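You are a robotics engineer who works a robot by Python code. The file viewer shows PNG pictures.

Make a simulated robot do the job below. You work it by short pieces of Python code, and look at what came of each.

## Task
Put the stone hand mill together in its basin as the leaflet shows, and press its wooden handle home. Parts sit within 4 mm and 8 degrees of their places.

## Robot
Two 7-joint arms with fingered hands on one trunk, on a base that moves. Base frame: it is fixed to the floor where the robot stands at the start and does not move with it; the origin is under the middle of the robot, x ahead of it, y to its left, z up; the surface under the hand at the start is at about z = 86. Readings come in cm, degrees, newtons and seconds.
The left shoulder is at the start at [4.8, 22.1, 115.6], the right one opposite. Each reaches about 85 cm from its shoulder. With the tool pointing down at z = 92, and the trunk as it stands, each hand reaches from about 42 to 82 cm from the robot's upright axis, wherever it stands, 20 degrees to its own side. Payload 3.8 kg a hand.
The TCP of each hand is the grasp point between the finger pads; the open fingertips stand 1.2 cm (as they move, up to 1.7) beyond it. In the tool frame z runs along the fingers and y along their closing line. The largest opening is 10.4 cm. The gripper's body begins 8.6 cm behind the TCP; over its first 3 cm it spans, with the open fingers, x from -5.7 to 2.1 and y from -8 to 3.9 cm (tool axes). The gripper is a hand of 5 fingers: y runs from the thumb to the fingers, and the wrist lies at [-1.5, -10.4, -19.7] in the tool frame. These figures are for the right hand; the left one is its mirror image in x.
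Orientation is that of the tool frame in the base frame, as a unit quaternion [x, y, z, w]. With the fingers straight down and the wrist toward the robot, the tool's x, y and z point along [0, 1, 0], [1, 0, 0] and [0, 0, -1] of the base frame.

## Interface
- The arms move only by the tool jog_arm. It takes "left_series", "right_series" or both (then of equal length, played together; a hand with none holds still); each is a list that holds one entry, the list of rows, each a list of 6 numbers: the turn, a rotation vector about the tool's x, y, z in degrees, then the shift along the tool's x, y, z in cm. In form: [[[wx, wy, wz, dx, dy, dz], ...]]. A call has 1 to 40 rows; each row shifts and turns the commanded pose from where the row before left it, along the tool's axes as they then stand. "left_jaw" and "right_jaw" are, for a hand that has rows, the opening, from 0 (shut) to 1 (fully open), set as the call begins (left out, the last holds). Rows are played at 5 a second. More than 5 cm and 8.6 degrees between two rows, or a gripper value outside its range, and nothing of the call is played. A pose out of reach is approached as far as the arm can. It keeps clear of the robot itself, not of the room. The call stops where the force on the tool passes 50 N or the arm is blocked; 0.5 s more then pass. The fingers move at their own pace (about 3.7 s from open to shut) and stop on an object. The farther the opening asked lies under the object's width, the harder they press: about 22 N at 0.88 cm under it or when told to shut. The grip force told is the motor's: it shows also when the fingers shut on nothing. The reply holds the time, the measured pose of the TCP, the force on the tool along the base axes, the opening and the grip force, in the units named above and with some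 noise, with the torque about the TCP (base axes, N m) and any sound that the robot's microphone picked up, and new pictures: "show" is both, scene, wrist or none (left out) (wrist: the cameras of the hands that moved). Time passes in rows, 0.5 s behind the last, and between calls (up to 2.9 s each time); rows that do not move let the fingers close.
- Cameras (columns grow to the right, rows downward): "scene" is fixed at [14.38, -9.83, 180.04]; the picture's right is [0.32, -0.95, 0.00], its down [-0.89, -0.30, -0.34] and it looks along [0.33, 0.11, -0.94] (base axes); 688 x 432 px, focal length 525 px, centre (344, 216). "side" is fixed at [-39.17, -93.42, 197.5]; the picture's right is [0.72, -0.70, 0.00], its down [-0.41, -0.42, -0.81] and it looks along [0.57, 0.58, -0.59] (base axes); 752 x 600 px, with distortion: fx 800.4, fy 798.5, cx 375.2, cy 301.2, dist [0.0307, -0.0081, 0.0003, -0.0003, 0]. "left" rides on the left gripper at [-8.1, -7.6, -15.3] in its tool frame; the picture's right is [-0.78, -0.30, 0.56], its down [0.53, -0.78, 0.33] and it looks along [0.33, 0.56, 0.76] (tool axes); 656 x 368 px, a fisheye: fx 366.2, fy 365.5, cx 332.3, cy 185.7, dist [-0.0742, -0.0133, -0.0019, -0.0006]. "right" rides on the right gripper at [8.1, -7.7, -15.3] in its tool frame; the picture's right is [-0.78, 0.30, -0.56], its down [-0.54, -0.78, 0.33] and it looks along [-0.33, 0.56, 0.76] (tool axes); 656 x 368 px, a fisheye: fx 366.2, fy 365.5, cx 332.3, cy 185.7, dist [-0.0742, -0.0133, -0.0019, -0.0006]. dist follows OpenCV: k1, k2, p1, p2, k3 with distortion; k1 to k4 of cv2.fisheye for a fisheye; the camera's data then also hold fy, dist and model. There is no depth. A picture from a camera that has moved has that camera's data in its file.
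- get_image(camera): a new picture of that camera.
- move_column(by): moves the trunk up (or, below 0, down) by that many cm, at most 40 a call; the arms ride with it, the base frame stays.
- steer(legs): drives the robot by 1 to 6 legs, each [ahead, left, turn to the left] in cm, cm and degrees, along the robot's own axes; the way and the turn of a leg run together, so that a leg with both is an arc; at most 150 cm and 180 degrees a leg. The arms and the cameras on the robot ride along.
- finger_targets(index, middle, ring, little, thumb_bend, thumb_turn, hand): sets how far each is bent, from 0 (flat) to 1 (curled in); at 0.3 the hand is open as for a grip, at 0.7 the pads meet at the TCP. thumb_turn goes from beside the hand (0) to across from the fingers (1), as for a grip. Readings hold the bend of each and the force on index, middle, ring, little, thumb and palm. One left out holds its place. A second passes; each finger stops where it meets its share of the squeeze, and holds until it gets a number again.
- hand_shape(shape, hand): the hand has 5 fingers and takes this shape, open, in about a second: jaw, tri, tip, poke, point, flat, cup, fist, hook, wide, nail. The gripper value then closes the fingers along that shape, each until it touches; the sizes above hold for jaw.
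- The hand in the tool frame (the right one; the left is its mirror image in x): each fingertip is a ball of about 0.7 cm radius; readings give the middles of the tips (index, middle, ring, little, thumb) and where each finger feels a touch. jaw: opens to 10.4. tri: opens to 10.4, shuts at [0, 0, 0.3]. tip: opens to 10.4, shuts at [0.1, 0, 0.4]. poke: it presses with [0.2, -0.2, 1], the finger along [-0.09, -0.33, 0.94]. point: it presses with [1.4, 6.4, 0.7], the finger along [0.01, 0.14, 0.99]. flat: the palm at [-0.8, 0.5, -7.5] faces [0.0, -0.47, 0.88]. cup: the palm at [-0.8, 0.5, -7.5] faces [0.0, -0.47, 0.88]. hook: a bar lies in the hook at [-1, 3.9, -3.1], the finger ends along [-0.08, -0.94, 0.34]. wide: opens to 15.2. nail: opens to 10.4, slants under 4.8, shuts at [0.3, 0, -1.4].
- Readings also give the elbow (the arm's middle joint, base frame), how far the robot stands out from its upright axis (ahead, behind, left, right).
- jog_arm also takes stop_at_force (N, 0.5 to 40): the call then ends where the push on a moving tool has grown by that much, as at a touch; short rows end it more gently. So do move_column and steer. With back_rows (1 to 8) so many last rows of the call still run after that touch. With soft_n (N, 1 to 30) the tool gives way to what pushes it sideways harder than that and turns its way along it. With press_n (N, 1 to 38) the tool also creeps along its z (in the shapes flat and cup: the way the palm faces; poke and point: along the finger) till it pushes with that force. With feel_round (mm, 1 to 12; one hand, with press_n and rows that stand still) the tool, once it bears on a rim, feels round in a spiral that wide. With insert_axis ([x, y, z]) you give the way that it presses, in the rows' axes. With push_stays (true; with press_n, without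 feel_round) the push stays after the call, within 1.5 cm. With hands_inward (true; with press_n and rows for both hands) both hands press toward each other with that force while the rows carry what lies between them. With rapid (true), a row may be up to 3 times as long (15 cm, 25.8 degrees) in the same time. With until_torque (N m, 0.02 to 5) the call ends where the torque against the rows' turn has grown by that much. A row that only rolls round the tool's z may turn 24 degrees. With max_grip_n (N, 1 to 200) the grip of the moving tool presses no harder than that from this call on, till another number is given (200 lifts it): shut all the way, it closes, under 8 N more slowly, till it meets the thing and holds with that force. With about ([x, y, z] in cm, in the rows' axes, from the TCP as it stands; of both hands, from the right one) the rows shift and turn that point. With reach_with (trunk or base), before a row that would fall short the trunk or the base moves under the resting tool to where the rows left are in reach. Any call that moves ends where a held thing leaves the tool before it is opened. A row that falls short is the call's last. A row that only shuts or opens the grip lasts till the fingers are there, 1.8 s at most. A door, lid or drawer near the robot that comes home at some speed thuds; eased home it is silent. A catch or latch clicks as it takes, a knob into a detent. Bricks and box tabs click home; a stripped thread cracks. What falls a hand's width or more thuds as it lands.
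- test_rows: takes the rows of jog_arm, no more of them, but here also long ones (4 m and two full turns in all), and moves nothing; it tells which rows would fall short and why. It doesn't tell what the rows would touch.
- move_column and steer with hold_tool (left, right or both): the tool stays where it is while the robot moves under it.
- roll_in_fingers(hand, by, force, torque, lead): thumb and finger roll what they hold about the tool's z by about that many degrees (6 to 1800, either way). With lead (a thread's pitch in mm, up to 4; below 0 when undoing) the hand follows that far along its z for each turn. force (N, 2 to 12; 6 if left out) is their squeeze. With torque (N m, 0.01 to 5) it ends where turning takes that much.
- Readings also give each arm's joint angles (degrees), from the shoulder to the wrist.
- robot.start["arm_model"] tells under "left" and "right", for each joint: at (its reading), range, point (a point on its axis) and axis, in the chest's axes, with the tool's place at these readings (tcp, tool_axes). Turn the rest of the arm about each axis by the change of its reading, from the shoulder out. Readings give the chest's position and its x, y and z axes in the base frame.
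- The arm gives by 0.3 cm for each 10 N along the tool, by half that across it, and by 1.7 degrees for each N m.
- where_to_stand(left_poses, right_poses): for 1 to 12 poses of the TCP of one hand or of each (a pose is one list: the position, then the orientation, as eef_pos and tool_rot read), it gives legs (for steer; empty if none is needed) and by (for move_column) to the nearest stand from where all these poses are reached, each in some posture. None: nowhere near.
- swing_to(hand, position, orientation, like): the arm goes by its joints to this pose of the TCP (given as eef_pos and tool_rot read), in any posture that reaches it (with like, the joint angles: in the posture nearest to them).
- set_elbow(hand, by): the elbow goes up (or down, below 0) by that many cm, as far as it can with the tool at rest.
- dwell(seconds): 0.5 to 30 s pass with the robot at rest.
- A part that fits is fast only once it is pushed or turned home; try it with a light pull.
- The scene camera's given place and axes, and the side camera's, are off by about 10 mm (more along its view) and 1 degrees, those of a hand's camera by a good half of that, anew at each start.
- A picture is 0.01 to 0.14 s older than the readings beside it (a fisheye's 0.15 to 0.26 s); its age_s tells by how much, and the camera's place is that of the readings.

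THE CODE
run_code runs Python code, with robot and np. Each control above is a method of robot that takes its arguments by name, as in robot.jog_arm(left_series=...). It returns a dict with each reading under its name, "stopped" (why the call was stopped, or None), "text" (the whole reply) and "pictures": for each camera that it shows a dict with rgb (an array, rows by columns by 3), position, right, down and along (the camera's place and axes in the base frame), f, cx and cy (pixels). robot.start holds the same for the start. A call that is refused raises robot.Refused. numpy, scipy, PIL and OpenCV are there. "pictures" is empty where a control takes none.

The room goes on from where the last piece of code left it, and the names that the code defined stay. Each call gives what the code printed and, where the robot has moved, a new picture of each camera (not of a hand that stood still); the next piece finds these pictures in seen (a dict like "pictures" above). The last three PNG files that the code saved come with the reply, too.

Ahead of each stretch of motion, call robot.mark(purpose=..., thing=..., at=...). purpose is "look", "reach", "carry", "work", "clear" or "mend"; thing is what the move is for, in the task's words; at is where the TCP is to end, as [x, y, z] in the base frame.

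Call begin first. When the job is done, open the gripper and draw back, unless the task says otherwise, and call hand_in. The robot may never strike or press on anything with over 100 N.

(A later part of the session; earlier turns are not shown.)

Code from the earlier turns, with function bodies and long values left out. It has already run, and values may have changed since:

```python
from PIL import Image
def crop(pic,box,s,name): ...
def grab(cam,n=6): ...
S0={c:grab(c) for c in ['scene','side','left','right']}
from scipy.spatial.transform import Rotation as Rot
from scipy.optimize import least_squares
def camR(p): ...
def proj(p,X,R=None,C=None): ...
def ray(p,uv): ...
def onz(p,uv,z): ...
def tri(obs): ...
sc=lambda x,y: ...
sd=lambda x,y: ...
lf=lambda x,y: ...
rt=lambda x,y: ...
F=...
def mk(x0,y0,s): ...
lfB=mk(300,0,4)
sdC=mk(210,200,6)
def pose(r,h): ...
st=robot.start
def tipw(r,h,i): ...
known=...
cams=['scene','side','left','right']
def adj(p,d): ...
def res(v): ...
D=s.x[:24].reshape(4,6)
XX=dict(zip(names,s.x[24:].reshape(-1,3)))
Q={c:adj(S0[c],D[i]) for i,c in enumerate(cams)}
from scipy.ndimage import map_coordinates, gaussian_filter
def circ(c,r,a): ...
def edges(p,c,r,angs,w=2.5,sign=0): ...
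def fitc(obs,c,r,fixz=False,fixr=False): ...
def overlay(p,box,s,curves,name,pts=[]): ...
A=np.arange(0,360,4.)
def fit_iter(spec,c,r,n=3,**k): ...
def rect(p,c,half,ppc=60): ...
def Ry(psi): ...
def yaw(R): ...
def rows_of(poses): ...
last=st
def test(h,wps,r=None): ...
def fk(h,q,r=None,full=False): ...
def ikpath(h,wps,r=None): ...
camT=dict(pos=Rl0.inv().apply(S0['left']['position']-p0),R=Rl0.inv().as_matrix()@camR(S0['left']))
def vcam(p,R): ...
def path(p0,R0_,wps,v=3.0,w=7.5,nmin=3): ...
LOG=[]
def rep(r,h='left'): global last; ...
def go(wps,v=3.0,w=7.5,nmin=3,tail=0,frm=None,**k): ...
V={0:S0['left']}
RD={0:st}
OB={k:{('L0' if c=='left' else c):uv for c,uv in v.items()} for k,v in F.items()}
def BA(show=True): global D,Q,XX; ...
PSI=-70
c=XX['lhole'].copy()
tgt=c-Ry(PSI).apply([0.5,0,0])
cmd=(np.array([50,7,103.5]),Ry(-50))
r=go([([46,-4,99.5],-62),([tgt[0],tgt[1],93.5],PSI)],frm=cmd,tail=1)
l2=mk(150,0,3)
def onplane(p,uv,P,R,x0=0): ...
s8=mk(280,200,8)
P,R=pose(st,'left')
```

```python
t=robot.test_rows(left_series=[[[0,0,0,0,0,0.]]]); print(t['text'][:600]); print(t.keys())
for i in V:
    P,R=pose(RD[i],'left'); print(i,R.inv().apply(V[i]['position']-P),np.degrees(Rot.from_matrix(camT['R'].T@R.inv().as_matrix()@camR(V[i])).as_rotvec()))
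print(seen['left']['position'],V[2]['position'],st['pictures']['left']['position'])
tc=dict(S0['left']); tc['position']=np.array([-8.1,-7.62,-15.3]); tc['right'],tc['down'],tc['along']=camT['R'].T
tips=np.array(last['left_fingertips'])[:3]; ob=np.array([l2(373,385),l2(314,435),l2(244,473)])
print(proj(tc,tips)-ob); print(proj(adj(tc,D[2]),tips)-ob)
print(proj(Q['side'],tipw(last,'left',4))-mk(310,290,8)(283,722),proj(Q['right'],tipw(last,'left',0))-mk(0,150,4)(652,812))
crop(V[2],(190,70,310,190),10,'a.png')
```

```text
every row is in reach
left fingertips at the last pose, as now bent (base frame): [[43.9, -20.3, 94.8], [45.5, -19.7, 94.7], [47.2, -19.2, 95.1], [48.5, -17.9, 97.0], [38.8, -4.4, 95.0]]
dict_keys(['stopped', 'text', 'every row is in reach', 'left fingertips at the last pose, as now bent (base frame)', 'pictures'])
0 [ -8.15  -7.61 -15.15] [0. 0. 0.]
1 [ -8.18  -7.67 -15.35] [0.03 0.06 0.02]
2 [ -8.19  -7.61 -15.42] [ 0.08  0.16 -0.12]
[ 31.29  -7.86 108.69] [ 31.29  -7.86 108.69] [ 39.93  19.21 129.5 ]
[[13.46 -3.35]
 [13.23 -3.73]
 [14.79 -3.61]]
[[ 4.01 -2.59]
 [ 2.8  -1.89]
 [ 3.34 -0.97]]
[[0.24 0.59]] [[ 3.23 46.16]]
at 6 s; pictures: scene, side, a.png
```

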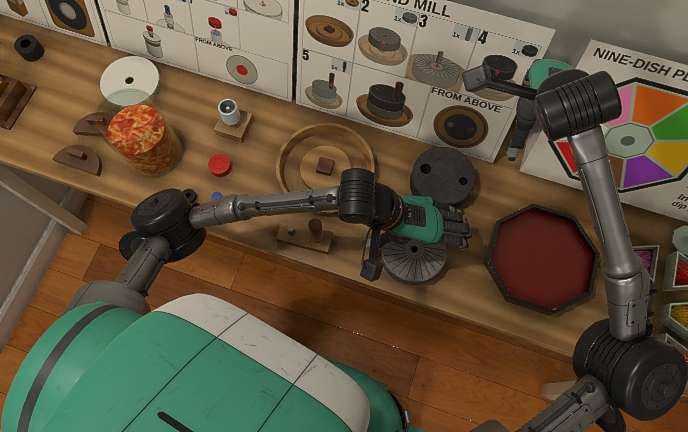

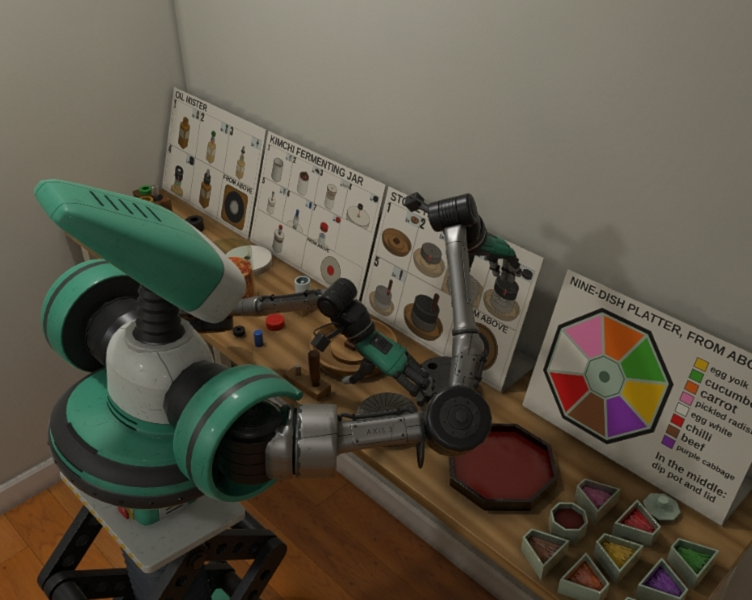

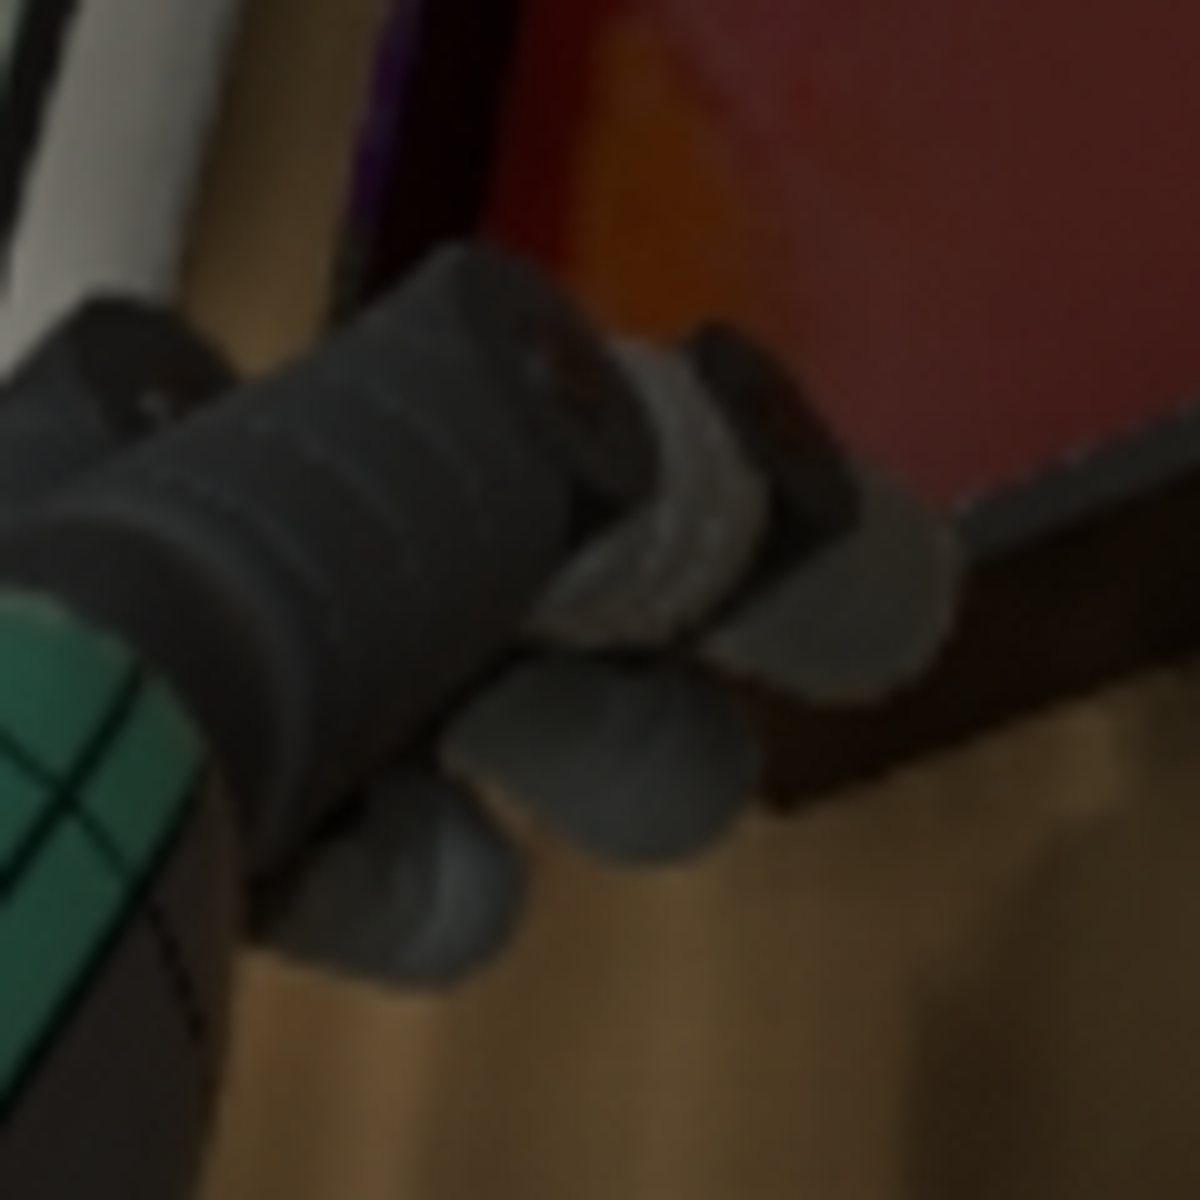

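```python
camT['pos']=np.array([-8.12,-7.63,-15.3]); tc['position']=camT['pos']
def tcp_of(p):
    R=Rot.from_matrix(camR(p)@camT['R'].T); return np.array(p['position'])-R.apply(camT['pos']),R
for i in V: print(i,tcp_of(V[i])[0],yaw(tcp_of(V[i])[1]),tcp_of(V[i])[1].apply([0,0,1])*57.3)
m10=mk(190,70,10); TIPS=[(tips,np.array([m10(842,588),m10(645,750),m10(415,880)]))]
P2,R2=tcp_of(V[2]); known.append(('side',P2+R2.apply(last['left_fingertips'][4]),mk(310,290,8)(283,722)))
def BA(show=True):
    global D,XX,Q,EE
    names=list(OB); LV=sorted(V)
    def camsof(v):
        D=v[:24].reshape(4,6); E=v[24:24+6*len(LV)].reshape(-1,6)
        Q={c:adj(S0[c],D[i]) for i,c in enumerate(cams)}
        for j,i in enumerate(LV): Q['L%d'%i]=adj(V[i],D[2]+E[j])
        return D,E,Q
    n0=24+6*len(LV)
    def res(v):
        D,E,Q=camsof(v); X=dict(zip(names,v[n0:].reshape(-1,3))); o=[]
        for c in Q:
            ks=[k for k in names if c in OB[k]]
            if ks: o.append(((proj(Q[c],np.array([X[k] for k in ks]))-np.array([OB[k][c] for k in ks]))/np.array([[.25 if k in('lhole','feed','hhole','pin','nC','reddot') else .6] for k in ks])).ravel())
        for c,x,uv in known: o.append((proj(Q[c],x)[0]-uv)/1.5)
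        for t,uv in TIPS: o.append(((proj(adj(tc,D[2]),t)-uv)/2).ravel())
        sg=np.array([[.8,.8,.8,.8,.8,2]]*2+[[.5,.5,.5,.5,.5,1.2]]*2)
        o+=[(D/sg).ravel(),(E/np.array([.05]*3+[.03]*3)).ravel()]; return np.concatenate(o)
    X0=np.array([XX[k] if k in XX else tri([(Q[c] if c in Q else adj(V[int(c[1:])],D[2]),uv) for c,uv in OB[k].items()])[0] for k in names])
    s=least_squares(res,np.r_[D.ravel(),np.zeros(6*len(LV)),X0.ravel()],loss='soft_l1',f_scale=2)
    D,EE,Q=camsof(s.x); XX=dict(zip(names,s.x[n0:].reshape(-1,3))); print(D);print(EE)
    for k in ['boss','pin','handle','feed','hhole','lhole','holderFL','holderFR','mBL','mBR','nBL','nC','pu1','pu2','rw2']: print(k,XX[k],{c:np.round(proj(Q[c],XX[k])[0]-uv,1).tolist() for c,uv in OB[k].items()})
    print(proj(adj(tc,D[2]),TIPS[0][0])-TIPS[0][1])
BA()
lo,e=fit_iter([(Q['L1'],A),(Q['L2'],A)],XX['lhole'],5.9); print('lower',lo,e)
lb,e=fit_iter([(Q['L1'],np.arange(50,150,3.))],[lo[0],lo[1],86.2],lo[3],fixr=True); print('lower bottom',lb,e)
cv=[circ(XX['lhole'],5.9,A),circ([*XX['lhole'][:2],XX['lhole'][2]-3.4],5.9,A)]
overlay(Q['L2'],(260,160,490,368),6,cv,'a.png'); overlay(Q['L1'],(470,20,610,170),8,cv,'b.png')
```

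```text
0 [ 47.54  27.31 114.18] -5.731308807520473e-05 [ -0.08  -0.08 -57.3 ]
1 [ 49.85   7.24 103.34] -49.921504628790856 [  0.03   0.13 -57.3 ]
2 [ 41.49 -12.3   93.37] -69.97113225716564 [ -0.17  -0.2  -57.3 ]
[[-0.58 -0.25 -0.23 -0.82  0.37 -2.22]
 [ 0.26 -0.05  0.45 -0.34 -0.97 -1.03]
 [ 0.16  0.38  0.09  0.35 -0.3   1.57]
 [-0.38 -0.14 -0.17  0.11 -0.11  1.2 ]]
[[-0.03 -0.02 -0.02 -0.01  0.01  0.  ]
 [ 0.06  0.   -0.    0.01 -0.04  0.  ]
 [-0.03  0.01  0.02 -0.    0.03 -0.  ]]
boss [52.87  8.43 89.16] {'scene': [0.3, 0.4], 'side': [0.4, 0.1], 'L0': [0.3, 0.1], 'right': [-0.2, -0.5], 'L1': [-0.0, 0.2]}
pin [38.42 10.1  89.92] {'scene': [0.0, -0.1], 'side': [0.0, 0.0], 'L0': [0.0, 0.1], 'L1': [-0.0, -0.0]}
handle [38.79  5.1  96.15] {'scene': [-0.1, 0.2], 'side': [-0.2, -0.0], 'L1': [-0.1, -0.1]}
feed [ 57.89 -10.15  90.42] {'scene': [0.1, -0.0], 'side': [-0.1, -0.0], 'L0': [-0.3, 0.0], 'right': [-0.1, -0.1], 'L1': [0.1, -0.1]}
hhole [ 57.71 -17.56  90.52] {'scene': [0.0, -0.0], 'right': [-0.0, -0.1], 'L1': [0.1, -0.1]}
lhole [ 42.18 -12.64  89.43] {'scene': [0.1, 0.1], 'right': [0.1, 0.1], 'L1': [-0.0, 0.0], 'L2': [-0.1, 0.1]}
holderFL [36.29 12.39 87.38] {'scene': [-0.2, -0.3], 'side': [0.1, 0.2], 'L0': [0.1, 0.1]}
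holderFR [36.95  2.41 87.53] {'scene': [-0.4, 0.0], 'side': [-0.0, 0.1], 'L1': [-0.1, -0.2]}
mBL [65.63 19.73 86.16] {'scene': [0.1, -0.2], 'L0': [0.1, 0.2], 'side': [-0.2, -0.2], 'right': [0.2, -0.0]}
mBR [ 65.56 -22.6   86.16] {'scene': [0.2, -0.3], 'right': [0.0, 0.3], 'side': [-0.5, 0.3], 'L0': [0.1, -0.8], 'L1': [0.1, 0.4]}
nBL [ 65.59 -28.16  86.13] {'scene': [0.1, 0.5], 'right': [-0.4, 0.0], 'side': [0.0, 0.4], 'L1': [-0.9, -0.2]}
nC [ 69.97 -42.04  99.68] {'scene': [-0.0, 0.0], 'side': [0.0, -0.0], 'L2': [0.0, -0.0]}
pu1 [ 66.56 -46.78  89.73] {'scene': [0.3, 0.3], 'side': [0.1, -0.8], 'L2': [0.5, 0.2]}
pu2 [ 68.46 -52.64  95.27] {'scene': [-0.2, -0.0], 'side': [0.2, -0.1], 'L2': [0.1, -0.1]}
rw2 [ 66.63 -37.31  89.77] {'scene': [-0.1, -0.4], 'right': [0.1, 0.1], 'side': [-0.1, 0.2], 'L2': [0.1, -0.1]}
[[ 1.27 -1.84]
 [ 0.11 -0.54]
 [ 0.32  0.15]]
lower [ 42.11 -12.63  89.33   5.96] 0.02488194400248167
lower bottom [ 42.11 -12.45  86.21   5.96] 0.0156690333160987
at 6 s; pictures: a.png, b.png
```

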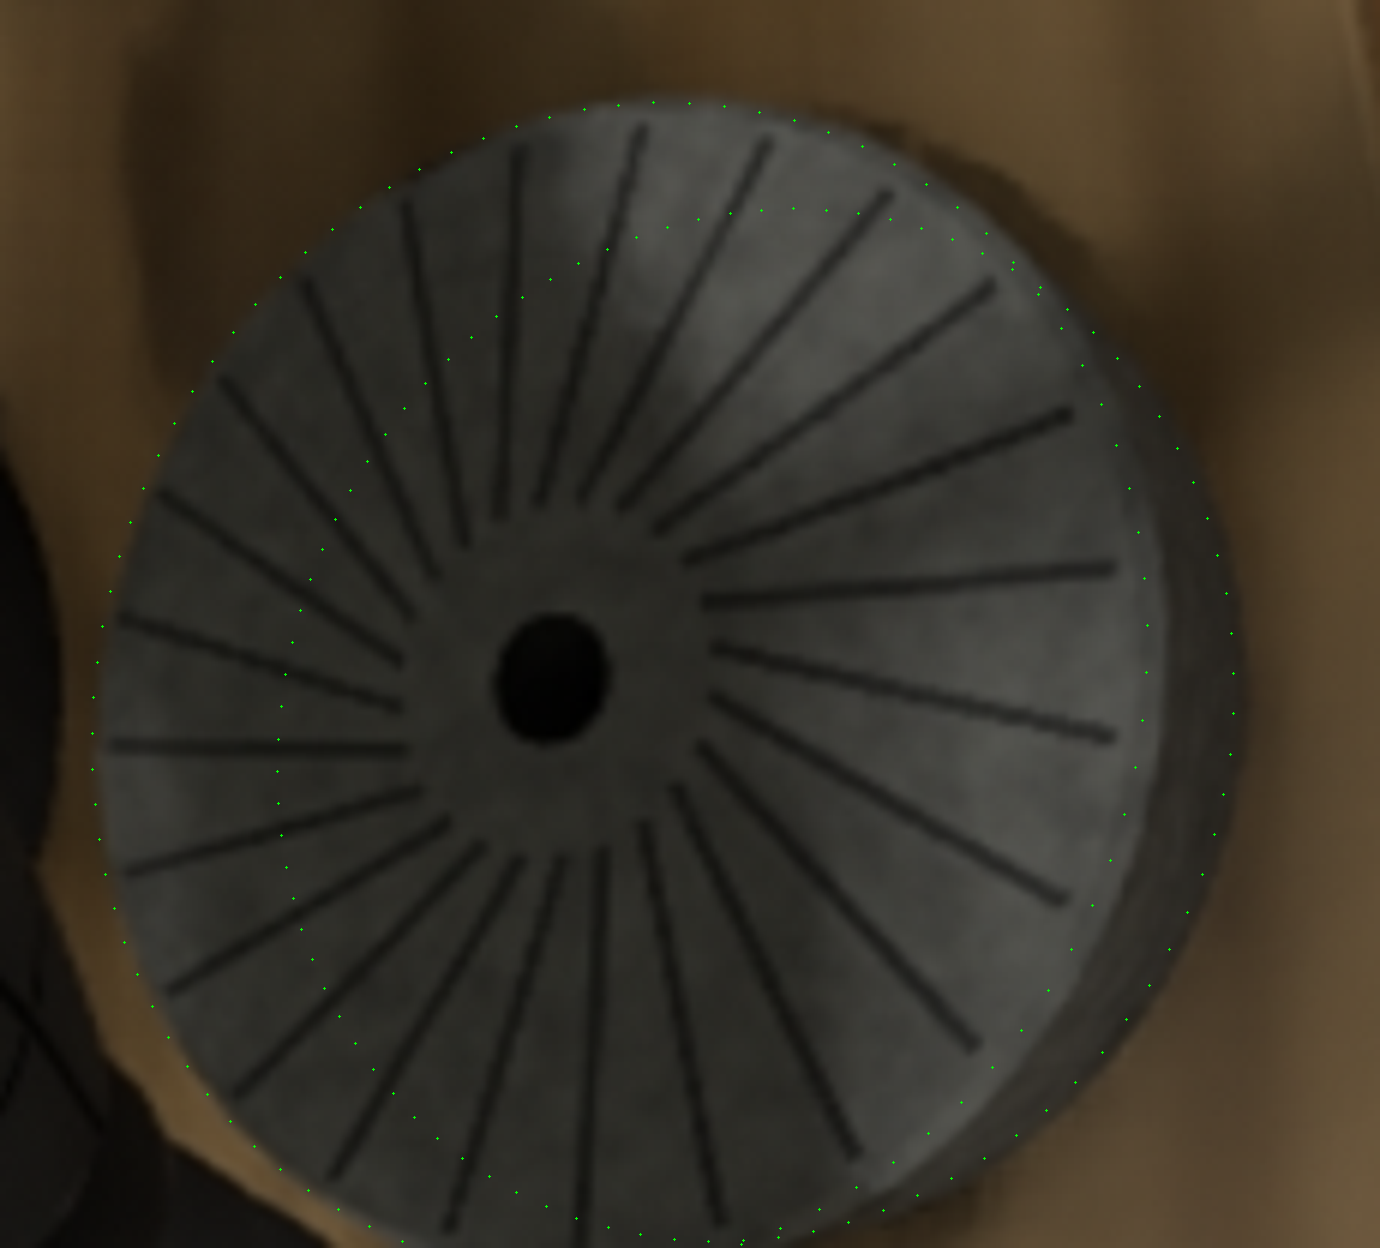

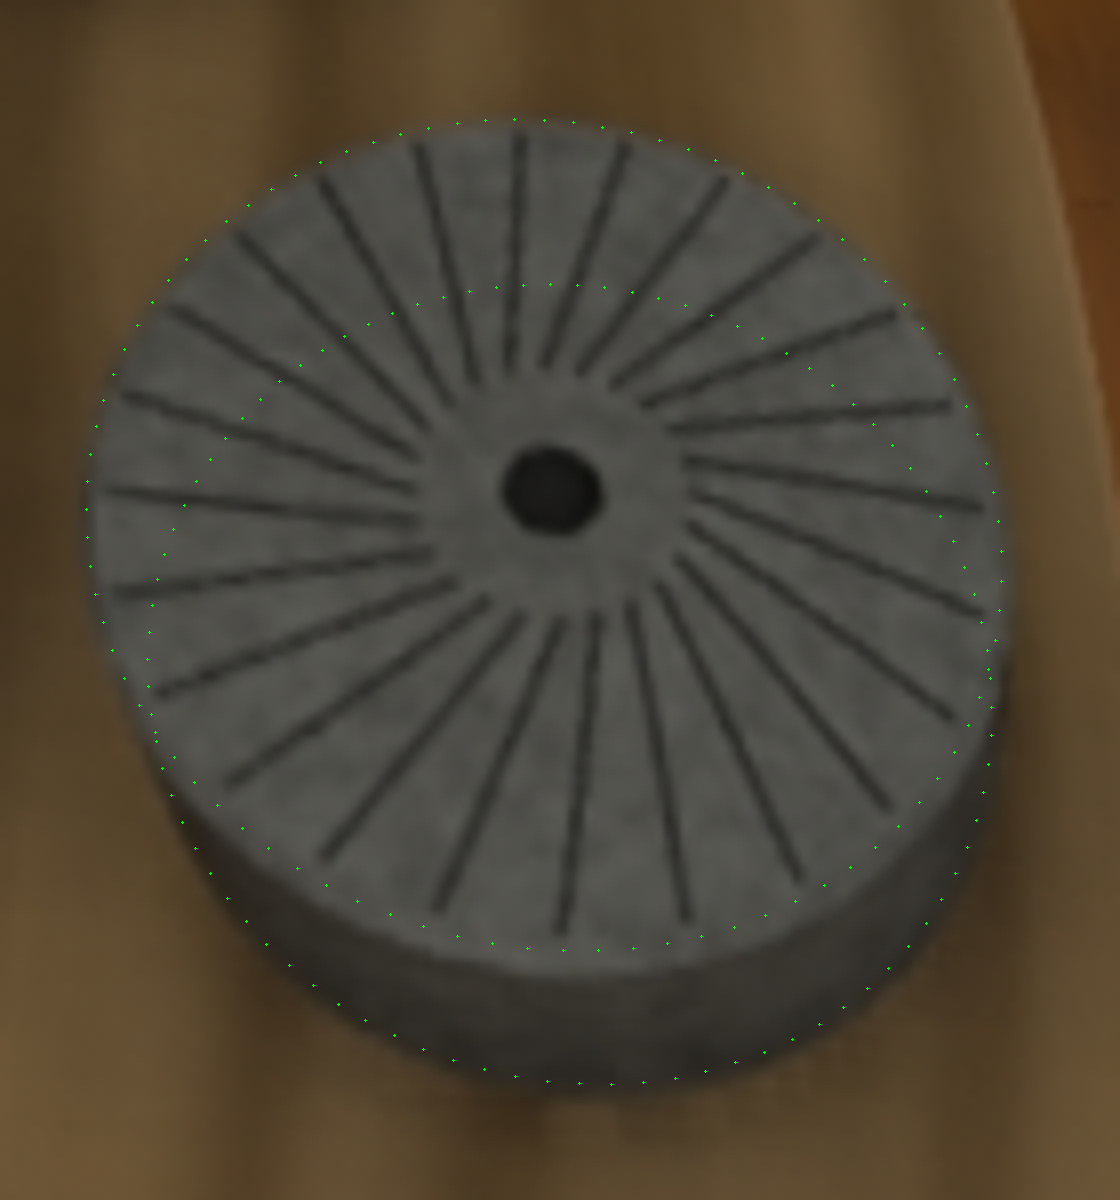

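```python
print(last['left_bend'])
def now():
    return tcp_of(robot.get_image(camera='left')['pictures']['left'])
def go(wps,v=3.0,w=7.5,nmin=3,tail=0,frm=None,**k):
    p,R=frm or now(); rows=path(p,R,wps,v,w,nmin)+[[0.]*6]*tail
    return rep(robot.jog_arm(left_series=[rows],**k))
TILT=Rot.from_euler('x',5.5,degrees=True)
g=np.array([42.17,-12.64,88.55])-Ry(PSI).apply([0.5,1.25,0]); print(g)
robot.mark(purpose='reach',thing='lower stone',at=g.tolist())
r=go([(g,Ry(PSI)*TILT)],v=1.2,stop_at_force=5)
V[3]=grab('left'); RD[3]=r; print(now()[0])
if not r['stopped']:
    r=rep(robot.finger_targets(index=.55,middle=.55,ring=.55,thumb_bend=.65,hand='left')); print(r['text'])
```

```text
[0.14, 0.16, 0.13, 0.01, 0.0, 1.0]
[ 41.27 -11.64  88.55]
t 8.6 stopped None | pos [ 41.38 -11.66  88.59] yaw -69.9 z-axis [-0.029, 0.094, -0.995] F [-0.6, 0.9, -0.4] T [0.02, 0.04, 0.0] w 15.17 grip 0.1
  ff [0.1, 0.0, 0.0, 0.0, 0.0, 0.1] tips [[-0.64, 8.29, -1.38], [1.1, 8.34, -1.33], [2.77, 8.37, -1.66], [4.48, 7.67, -3.57], [-0.02, -8.43, -1.61]] elbow [28.8, 26.13, 99.46] q [61.5, 13.5, -64.3, 101.9, 54.5, -78.6, 4.0]
   ["left joints allow a turn about the tool's z of: [110.0, -80.0]"]
[ 41.4  -11.68  88.5 ]
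t 9.8 stopped None | pos [ 41.55 -11.75  88.72] yaw -69.8 z-axis [-0.029, 0.092, -0.995] F [-1.2, 0.6, 2.9] T [-0.05, -0.08, 0.27] w 11.56 grip 26.4
  ff [10.2, 8.3, 8.7, 0.1, 25.9, 0.0] tips [[-0.8, 7.15, -0.63], [1.21, 7.18, -0.55], [3.14, 6.69, -0.62], [4.58, 7.57, -3.61], [1.54, -5.64, -0.02]] elbow [28.92, 26.23, 99.83] q [61.7, 13.5, -64.1, 102.0, 54.4, -78.7, 4.3]
   ['left_mean force: [0.34, -0.88, 1.53]', 'left_touch: [[-0.85, 6.65, -1.26], [1.2, 6.84, -0.43], [2.89, 6.3, -0.49], -, [1.29, -5.03, -0.42]]', 'right_mean force: [0.21, 0.02, -0.16]']
clock: 9.8
left_eef_pos: [41.55, -11.75, 88.72]
left_tool_rot: [0.983, 0.175, -0.006, -0.048]
left_ft_force: [-1.2, 0.6, 2.9]
left_mean force: [0.34, -0.88, 1.53]
left_wrist_torque: [-0.05, -0.08, 0.27]
left_width: 11.56
left_grip_force: 26.4
left_shape: fingers
left_bend: [0.23, 0.23, 0.26, 0.0, 0.0, 1.0]
left_finger forces: [10.2, 8.3, 8.7, 0.1, 25.9, 0.0]
left_fingertips: [[-0.8, 7.15, -0.63], [1.21, 7.18, -0.55], [3.14, 6.69, -0.62], [4.58, 7.57, -3.61], [1.54, -5.64, -0.02]]
left_touch: [[-0.85, 6.65, -1.26], [1.2, 6.84, -0.43], [2.89, 6.3, -0.49], -, [1.29, -5.03, -0.42]]
left_joint angles: [61.7, 13.5, -64.1, 102.0, 54.4, -78.7, 4.3]
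left_elbow: [28.92, 26.23, 99.83]
right_eef_pos: [56.97, -20.55, 116.29]
right_tool_rot: [0.707, 0.707, 0.0, -0.001]
right_ft_force: [0.0, -0.3, 0.4]
right_mean force: [0.21, 0.02, -0.16]
right_wrist_torque: [0.01, 0.0, -0.01]
right_width: 10.35
right_grip_force: 0.1
right_shape: jaw
right_bend: [0.3, 0.3, 0.3, 0.3, 0.3, 0.97]
right_finger forces: [0.0, 0.0, 0.1, 0.0, 0.0, 0.1]
right_fingertips: [[0.6, 5.85, 0.31], [-1.07, 5.85, 0.39], [-2.71, 5.84, -0.01], [-4.31, 5.75, -1.89], [0.08, -5.93, 0.26]]
right_joint angles: [93.2, 42.2, -49.0, 94.3, -118.9, 101.2, -141.7]
right_elbow: [27.86, -39.9, 115.8]
trunk travel left (down, up): [-23.4, 22.3]
robot x, y, heading: [0.26, -0.15, -0.4]
stands out: [64.7, 31.8, 32.7, 48.1]
chest position: [0.73, 0.05, 116.09]
chest axes: [[0.9913, 0.0001, -0.1313], [-0.0001, 1.0, 0.0004], [0.1313, -0.0004, 0.9913]]
at 10 s; pictures: scene, left, side
```

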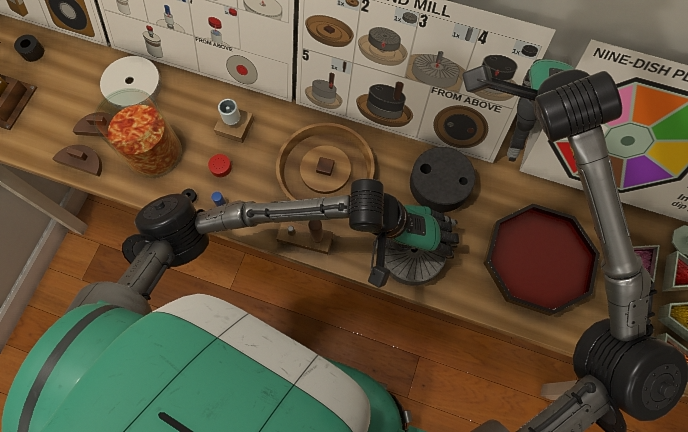

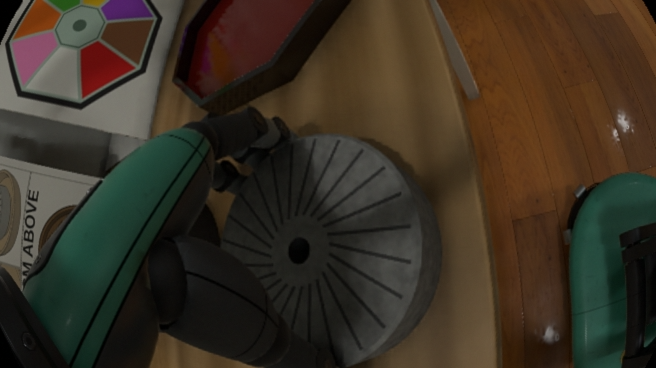

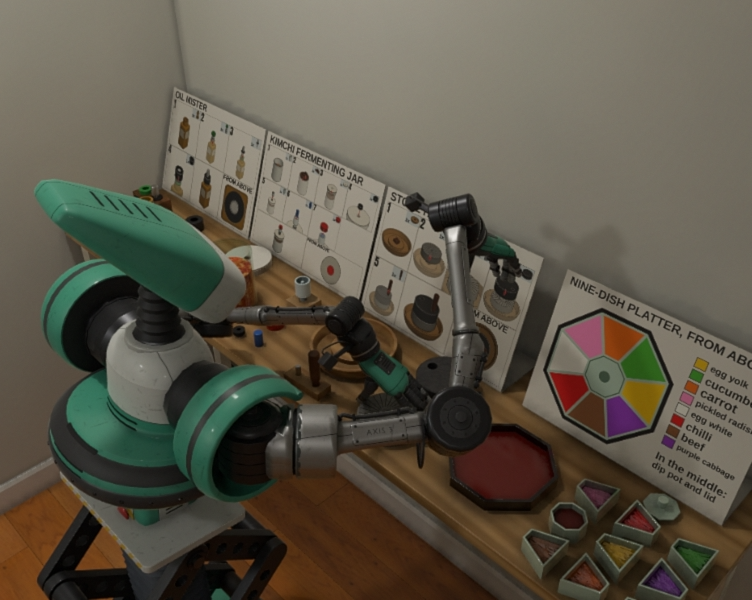

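```python
G1=grab('left')
def HC(p): return adj(p,D[2])
def groove_pts(k,t,off): 
    a=np.radians(15*k); return np.c_[t*np.cos(a)-off*np.sin(a),t*np.sin(a)+off*np.cos(a),0*t]
def stoneR(v): return Rot.from_rotvec(np.radians([v[3],v[4],0]))*Rot.from_euler('z',v[5],degrees=True)
def fit_grooves(p,v0,off=0.66,level=False,w0=4,verbose=True,rend=5.55,fitoff=False):
    g=gaussian_filter(p['rgb'].astype(float).mean(2),.8); v=np.array(v0,float)
    K,T=[a.ravel() for a in np.meshgrid(np.arange(24),np.linspace(2.0,5.2,10))]
    smp=lambda u:map_coordinates(g,[u[...,1],u[...,0]],order=1,cval=0)
    for it in range(5):
        w=w0 if it<2 else 2; R=stoneR(v); W=lambda k,t:R.apply(groove_pts(k,t,off))+v[:3]
        uv=proj(p,W(K,T)); d=proj(p,W(K,T+.05))-uv; n=np.c_[d[:,1],-d[:,0]]; n/=np.linalg.norm(n,axis=1)[:,None]
        ss=np.arange(-w,w+.01,.05); U=uv[:,None]+ss[None,:,None]*n[:,None]
        a,b,c=smp(U-2.5*n[:,None]),smp(U+2.5*n[:,None]),smp(U); sc_=((a+b)/2-c)/(c+5); i=sc_.argmax(1); j=np.arange(len(i))
        ok=((np.minimum(a,b)-c)/(c+5))[j,i]>.08; ok&=(i>0)&(i<len(ss)-1); E=U[j,i][ok]; Ko=K[ok]
        ends=[]
        for k in range(24):
            if (ok&(K==k)&(T>4.4)).sum()<3: continue
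            tt=np.arange(4.7,5.85,.01); u=proj(p,W(np.full(len(tt),k),tt)); m=n[(K==k)][-1]
            if u[:,1].max()>363: continue
            c=((smp(u-2.5*m)+smp(u+2.5*m))/2-smp(u)); lv=np.median(c[:45]); q=np.where((c<lv/2)&(tt>5.1))[0]
            if len(q): ends.append(u[q[0]])
        def loc(x,uv):
            Rx=stoneR(x); dd=Rx.inv().apply(ray(p,uv)); C=Rx.inv().apply(p['position']-x[:3]); return C-dd*(C[2]/dd[:,2])[:,None]
        def f(x):
            o,re=(x[6],x[7]) if fitoff else (off,rend)
            L=loc(x,E); a=np.radians(15*Ko); r=[-L[:,0]*np.sin(a)+L[:,1]*np.cos(a)-o]
            if len(ends) and it>0: r.append(np.linalg.norm(loc(x,ends)[:,:2],axis=1)-re)
            else: r.append([(x[2]-v0[2])*.1])
            if fitoff: r.append([(x[2]-v0[2])*50])
            if level: r.append(x[3:5]*50)
            return np.concatenate(r)
        s=least_squares(f,np.r_[v,off,rend] if fitoff else v,loss='soft_l1',f_scale=.02); v=s.x[:6]
        if fitoff: off,rend=s.x[6:]
    if verbose: print('stone',v,'n',ok.sum(),len(ends),'med %.3f'%np.median(abs(s.fun)),'off %.3f rend %.3f'%(off,rend))
    return v
for p in (Q['L1'],Q['L2'],HC(V[3])): v=fit_grooves(p,[*XX['lhole'],0,0,-5],fitoff=True)
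def top(p,c): return (np.clip(rect(p,c,6.5,50).astype(float)*2.2,0,255)).astype(np.uint8)
c1=onz(HC(G1),(298.3,250.3),89.43)[0]; print(c1)
Image.fromarray(np.hstack([top(HC(V[3]),XX['lhole']),top(HC(G1),c1)])).save('a.png')
```

```text
stone [ 42.16 -12.63  89.43  -0.27  -0.13  -5.41] n 240 24 med 0.013 off 0.692 rend 5.685
stone [ 42.19 -12.63  89.43  -0.35   0.34  -5.36] n 240 21 med 0.008 off 0.678 rend 5.678
stone [ 42.1  -12.51  89.43   0.12   0.25  -5.42] n 213 16 med 0.006 off 0.669 rend 5.585
[ 42.24 -12.49  89.43]
at 10 s; pictures: a.png
```

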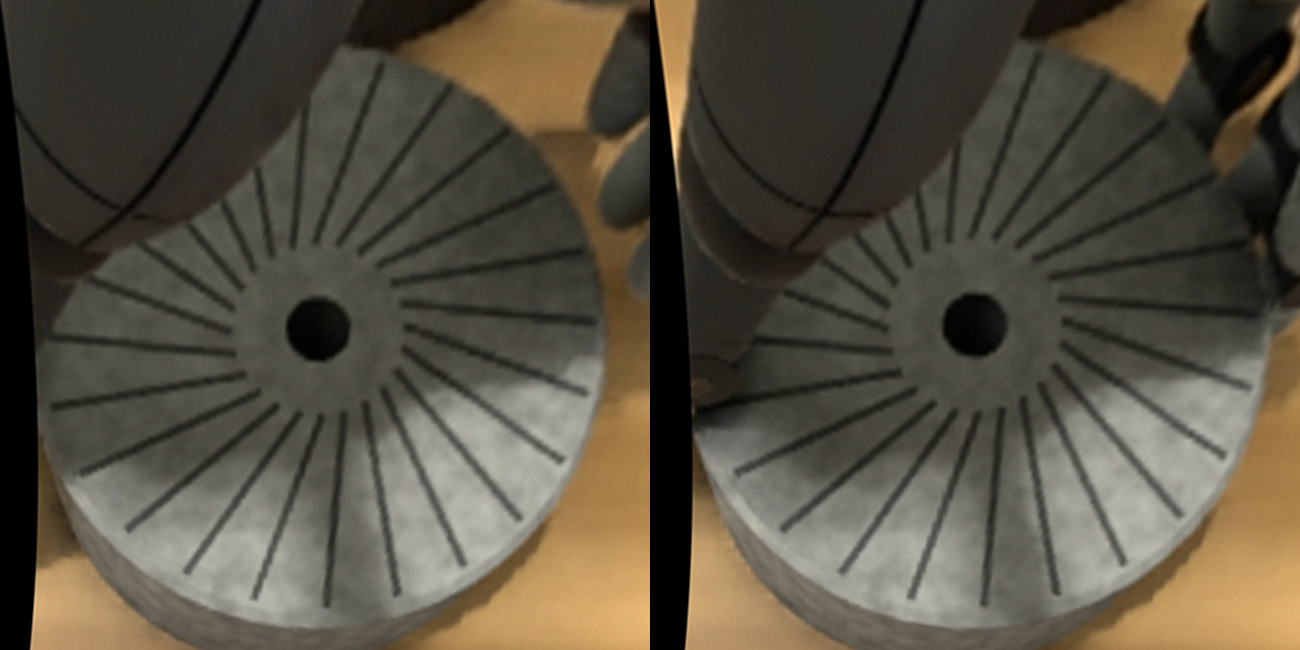

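```python
v=fit_grooves(HC(G1),[*c1,0,0,-5],fitoff=True); print(G1['age_s'],V[3]['age_s'])
def inhand(v,p):
    P,R=tcp_of(p); return R.inv().apply(v[:3]-P),R.inv()*stoneR(v)
print(inhand(v,G1)[0])
P,R=now()
robot.mark(purpose='carry',thing='lower stone',at=[52.0,9.4,90.7])
r=go([(P+[0,0,1.6],R)],v=.6,tail=2); print(r['left_touch'])
G2=grab('left')
v2=fit_grooves(HC(G2),[*(c1+[0,0,1.1]),0,0,-5],off=.675,rend=5.65); print(inhand(v2,G2)[0])
Image.fromarray(np.hstack([top(HC(G1),c1),top(HC(G2),v2[:3])])).save('a.png')
```

```text
stone [ 42.24 -12.49  89.43  -0.28   0.27  -5.16] n 204 16 med 0.008 off 0.679 rend 5.659
0.26 0.251
[ 0.5   1.01 -0.79]
t 11.7 stopped None | pos [ 41.7  -12.01  90.63] yaw -70.0 z-axis [-0.02, 0.08, -0.997] F [0.8, -3.5, 5.1] T [-0.25, -0.2, -0.01] w 5.03 grip 2.7
  ff [1.5, 2.5, 1.3, 0.1, 0.1, 0.1] tips [[-0.73, 5.71, -0.17], [1.13, 6.09, -0.15], [2.99, 4.79, -0.16], [4.6, 7.7, -3.72], [2.04, -0.32, -0.08]] elbow [29.54, 26.19, 100.03] q [63.0, 13.0, -62.9, 102.6, 55.5, -79.9, 4.5]
   ['left_mean force: [0.82, -2.64, 4.28]', 'left_touch: [[-0.63, 5.81, 0.55], [1.09, 5.92, 0.47], [3.26, 4.96, 0.67], -, -]', 'right_mean force: [-0.14, -0.26, 0.04]', "left joints allow a turn about the tool's z of: [120.0, -140.0]"]
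[[-0.63, 5.81, 0.55], [1.09, 5.92, 0.47], [3.26, 4.96, 0.67], None, None]
stone [ 39.55 -11.67  94.54   4.14  -1.79  -6.83] n 33 0 med 0.016 off 0.675 rend 5.650
[-1.83 -1.21 -3.82]
at 12 s; pictures: scene, left, side, a.png
```

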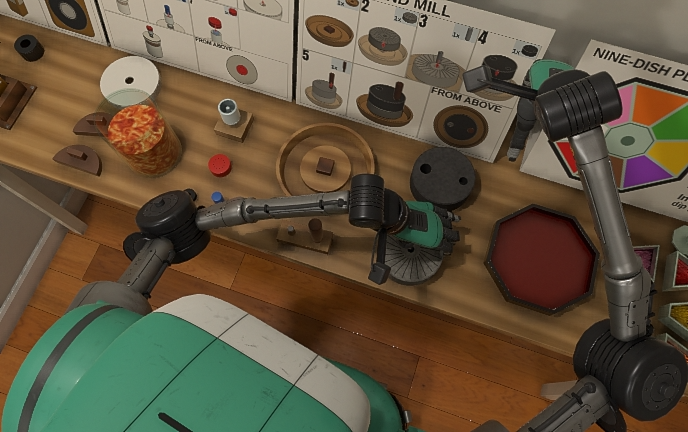

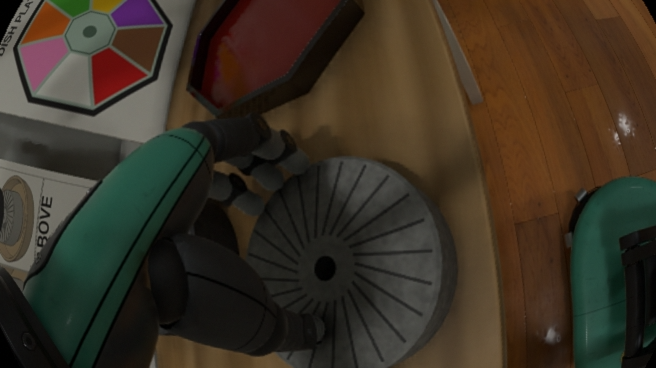

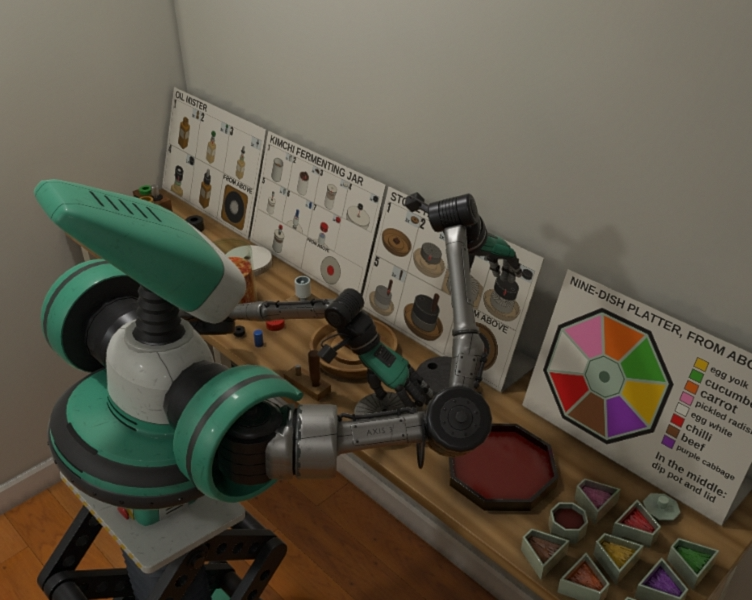

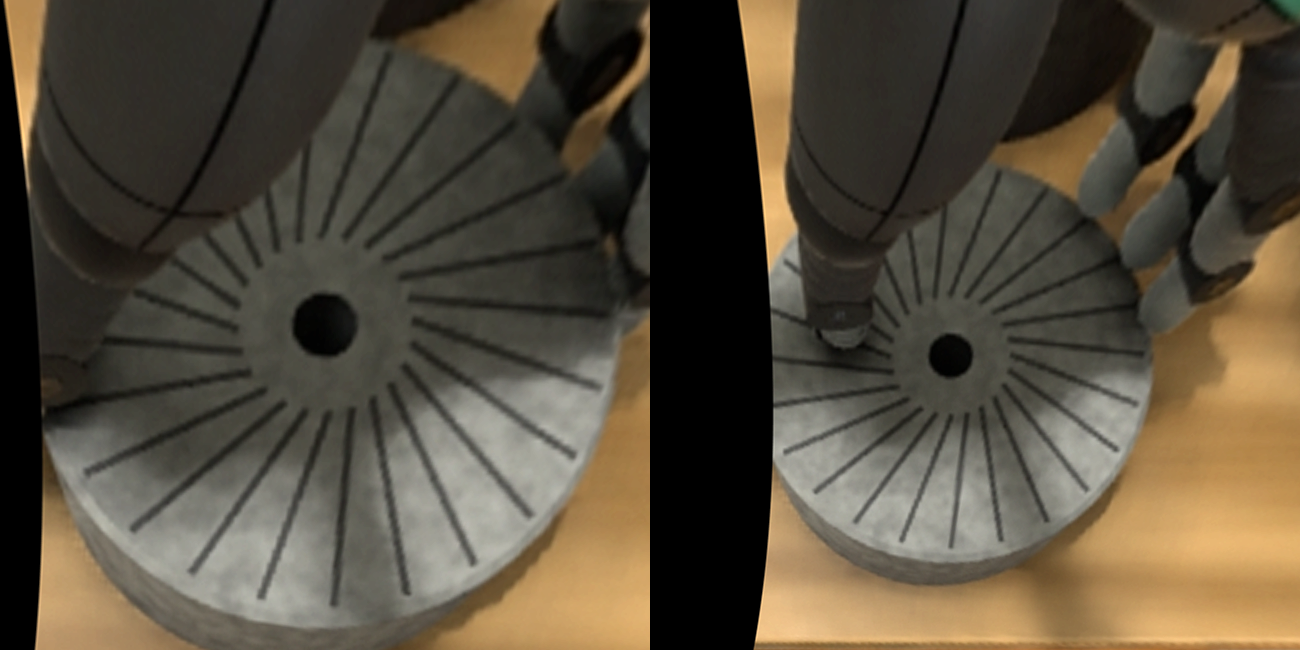

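```python
print(last['left_bend'])
G2=grab('left')
c2=onz(HC(G2),(325,268),89.43)[0]; v2=fit_grooves(HC(G2),[*c2,0,0,-5],fitoff=True)
def bright(p,k=2.5): q=dict(p); q['rgb']=np.clip(p['rgb'].astype(float)*k,0,255).astype(np.uint8); return q
def sph(c,r,C):
    d=c-C; d/=np.linalg.norm(d); a=np.cross(d,[0,0,1.]); a/=np.linalg.norm(a); b=np.cross(d,a); t=np.radians(np.arange(0,360,10))
    return c+r*(np.outer(np.cos(t),a)+np.outer(np.sin(t),b))
ims=[]
for p,rr in ((G1,LOG[-2]),(G2,LOG[-1])):
    P,R=tcp_of(p); overlay(bright(HC(p)),(190,90,380,368),4,[sph(P+R.apply(t),.7,HC(p)['position']) for t in rr['left_fingertips']],'t.png'); ims.append(np.array(Image.open('t.png')))
Image.fromarray(np.hstack(ims)).save('a.png')
crop(bright(grab('side'),1.8),(330,320,450,430),9,'b.png')
crop(bright(grab('right'),1.8),(0,280,200,368),6,'c.png')
```

```text
[0.34, 0.3, 0.39, 0.0, 0.75, 1.0]
stone [ 42.23 -11.99  89.43  -0.49   0.24  -6.91] n 210 15 med 0.007 off 0.688 rend 5.729
at 12 s; pictures: a.png, b.png, c.png
```

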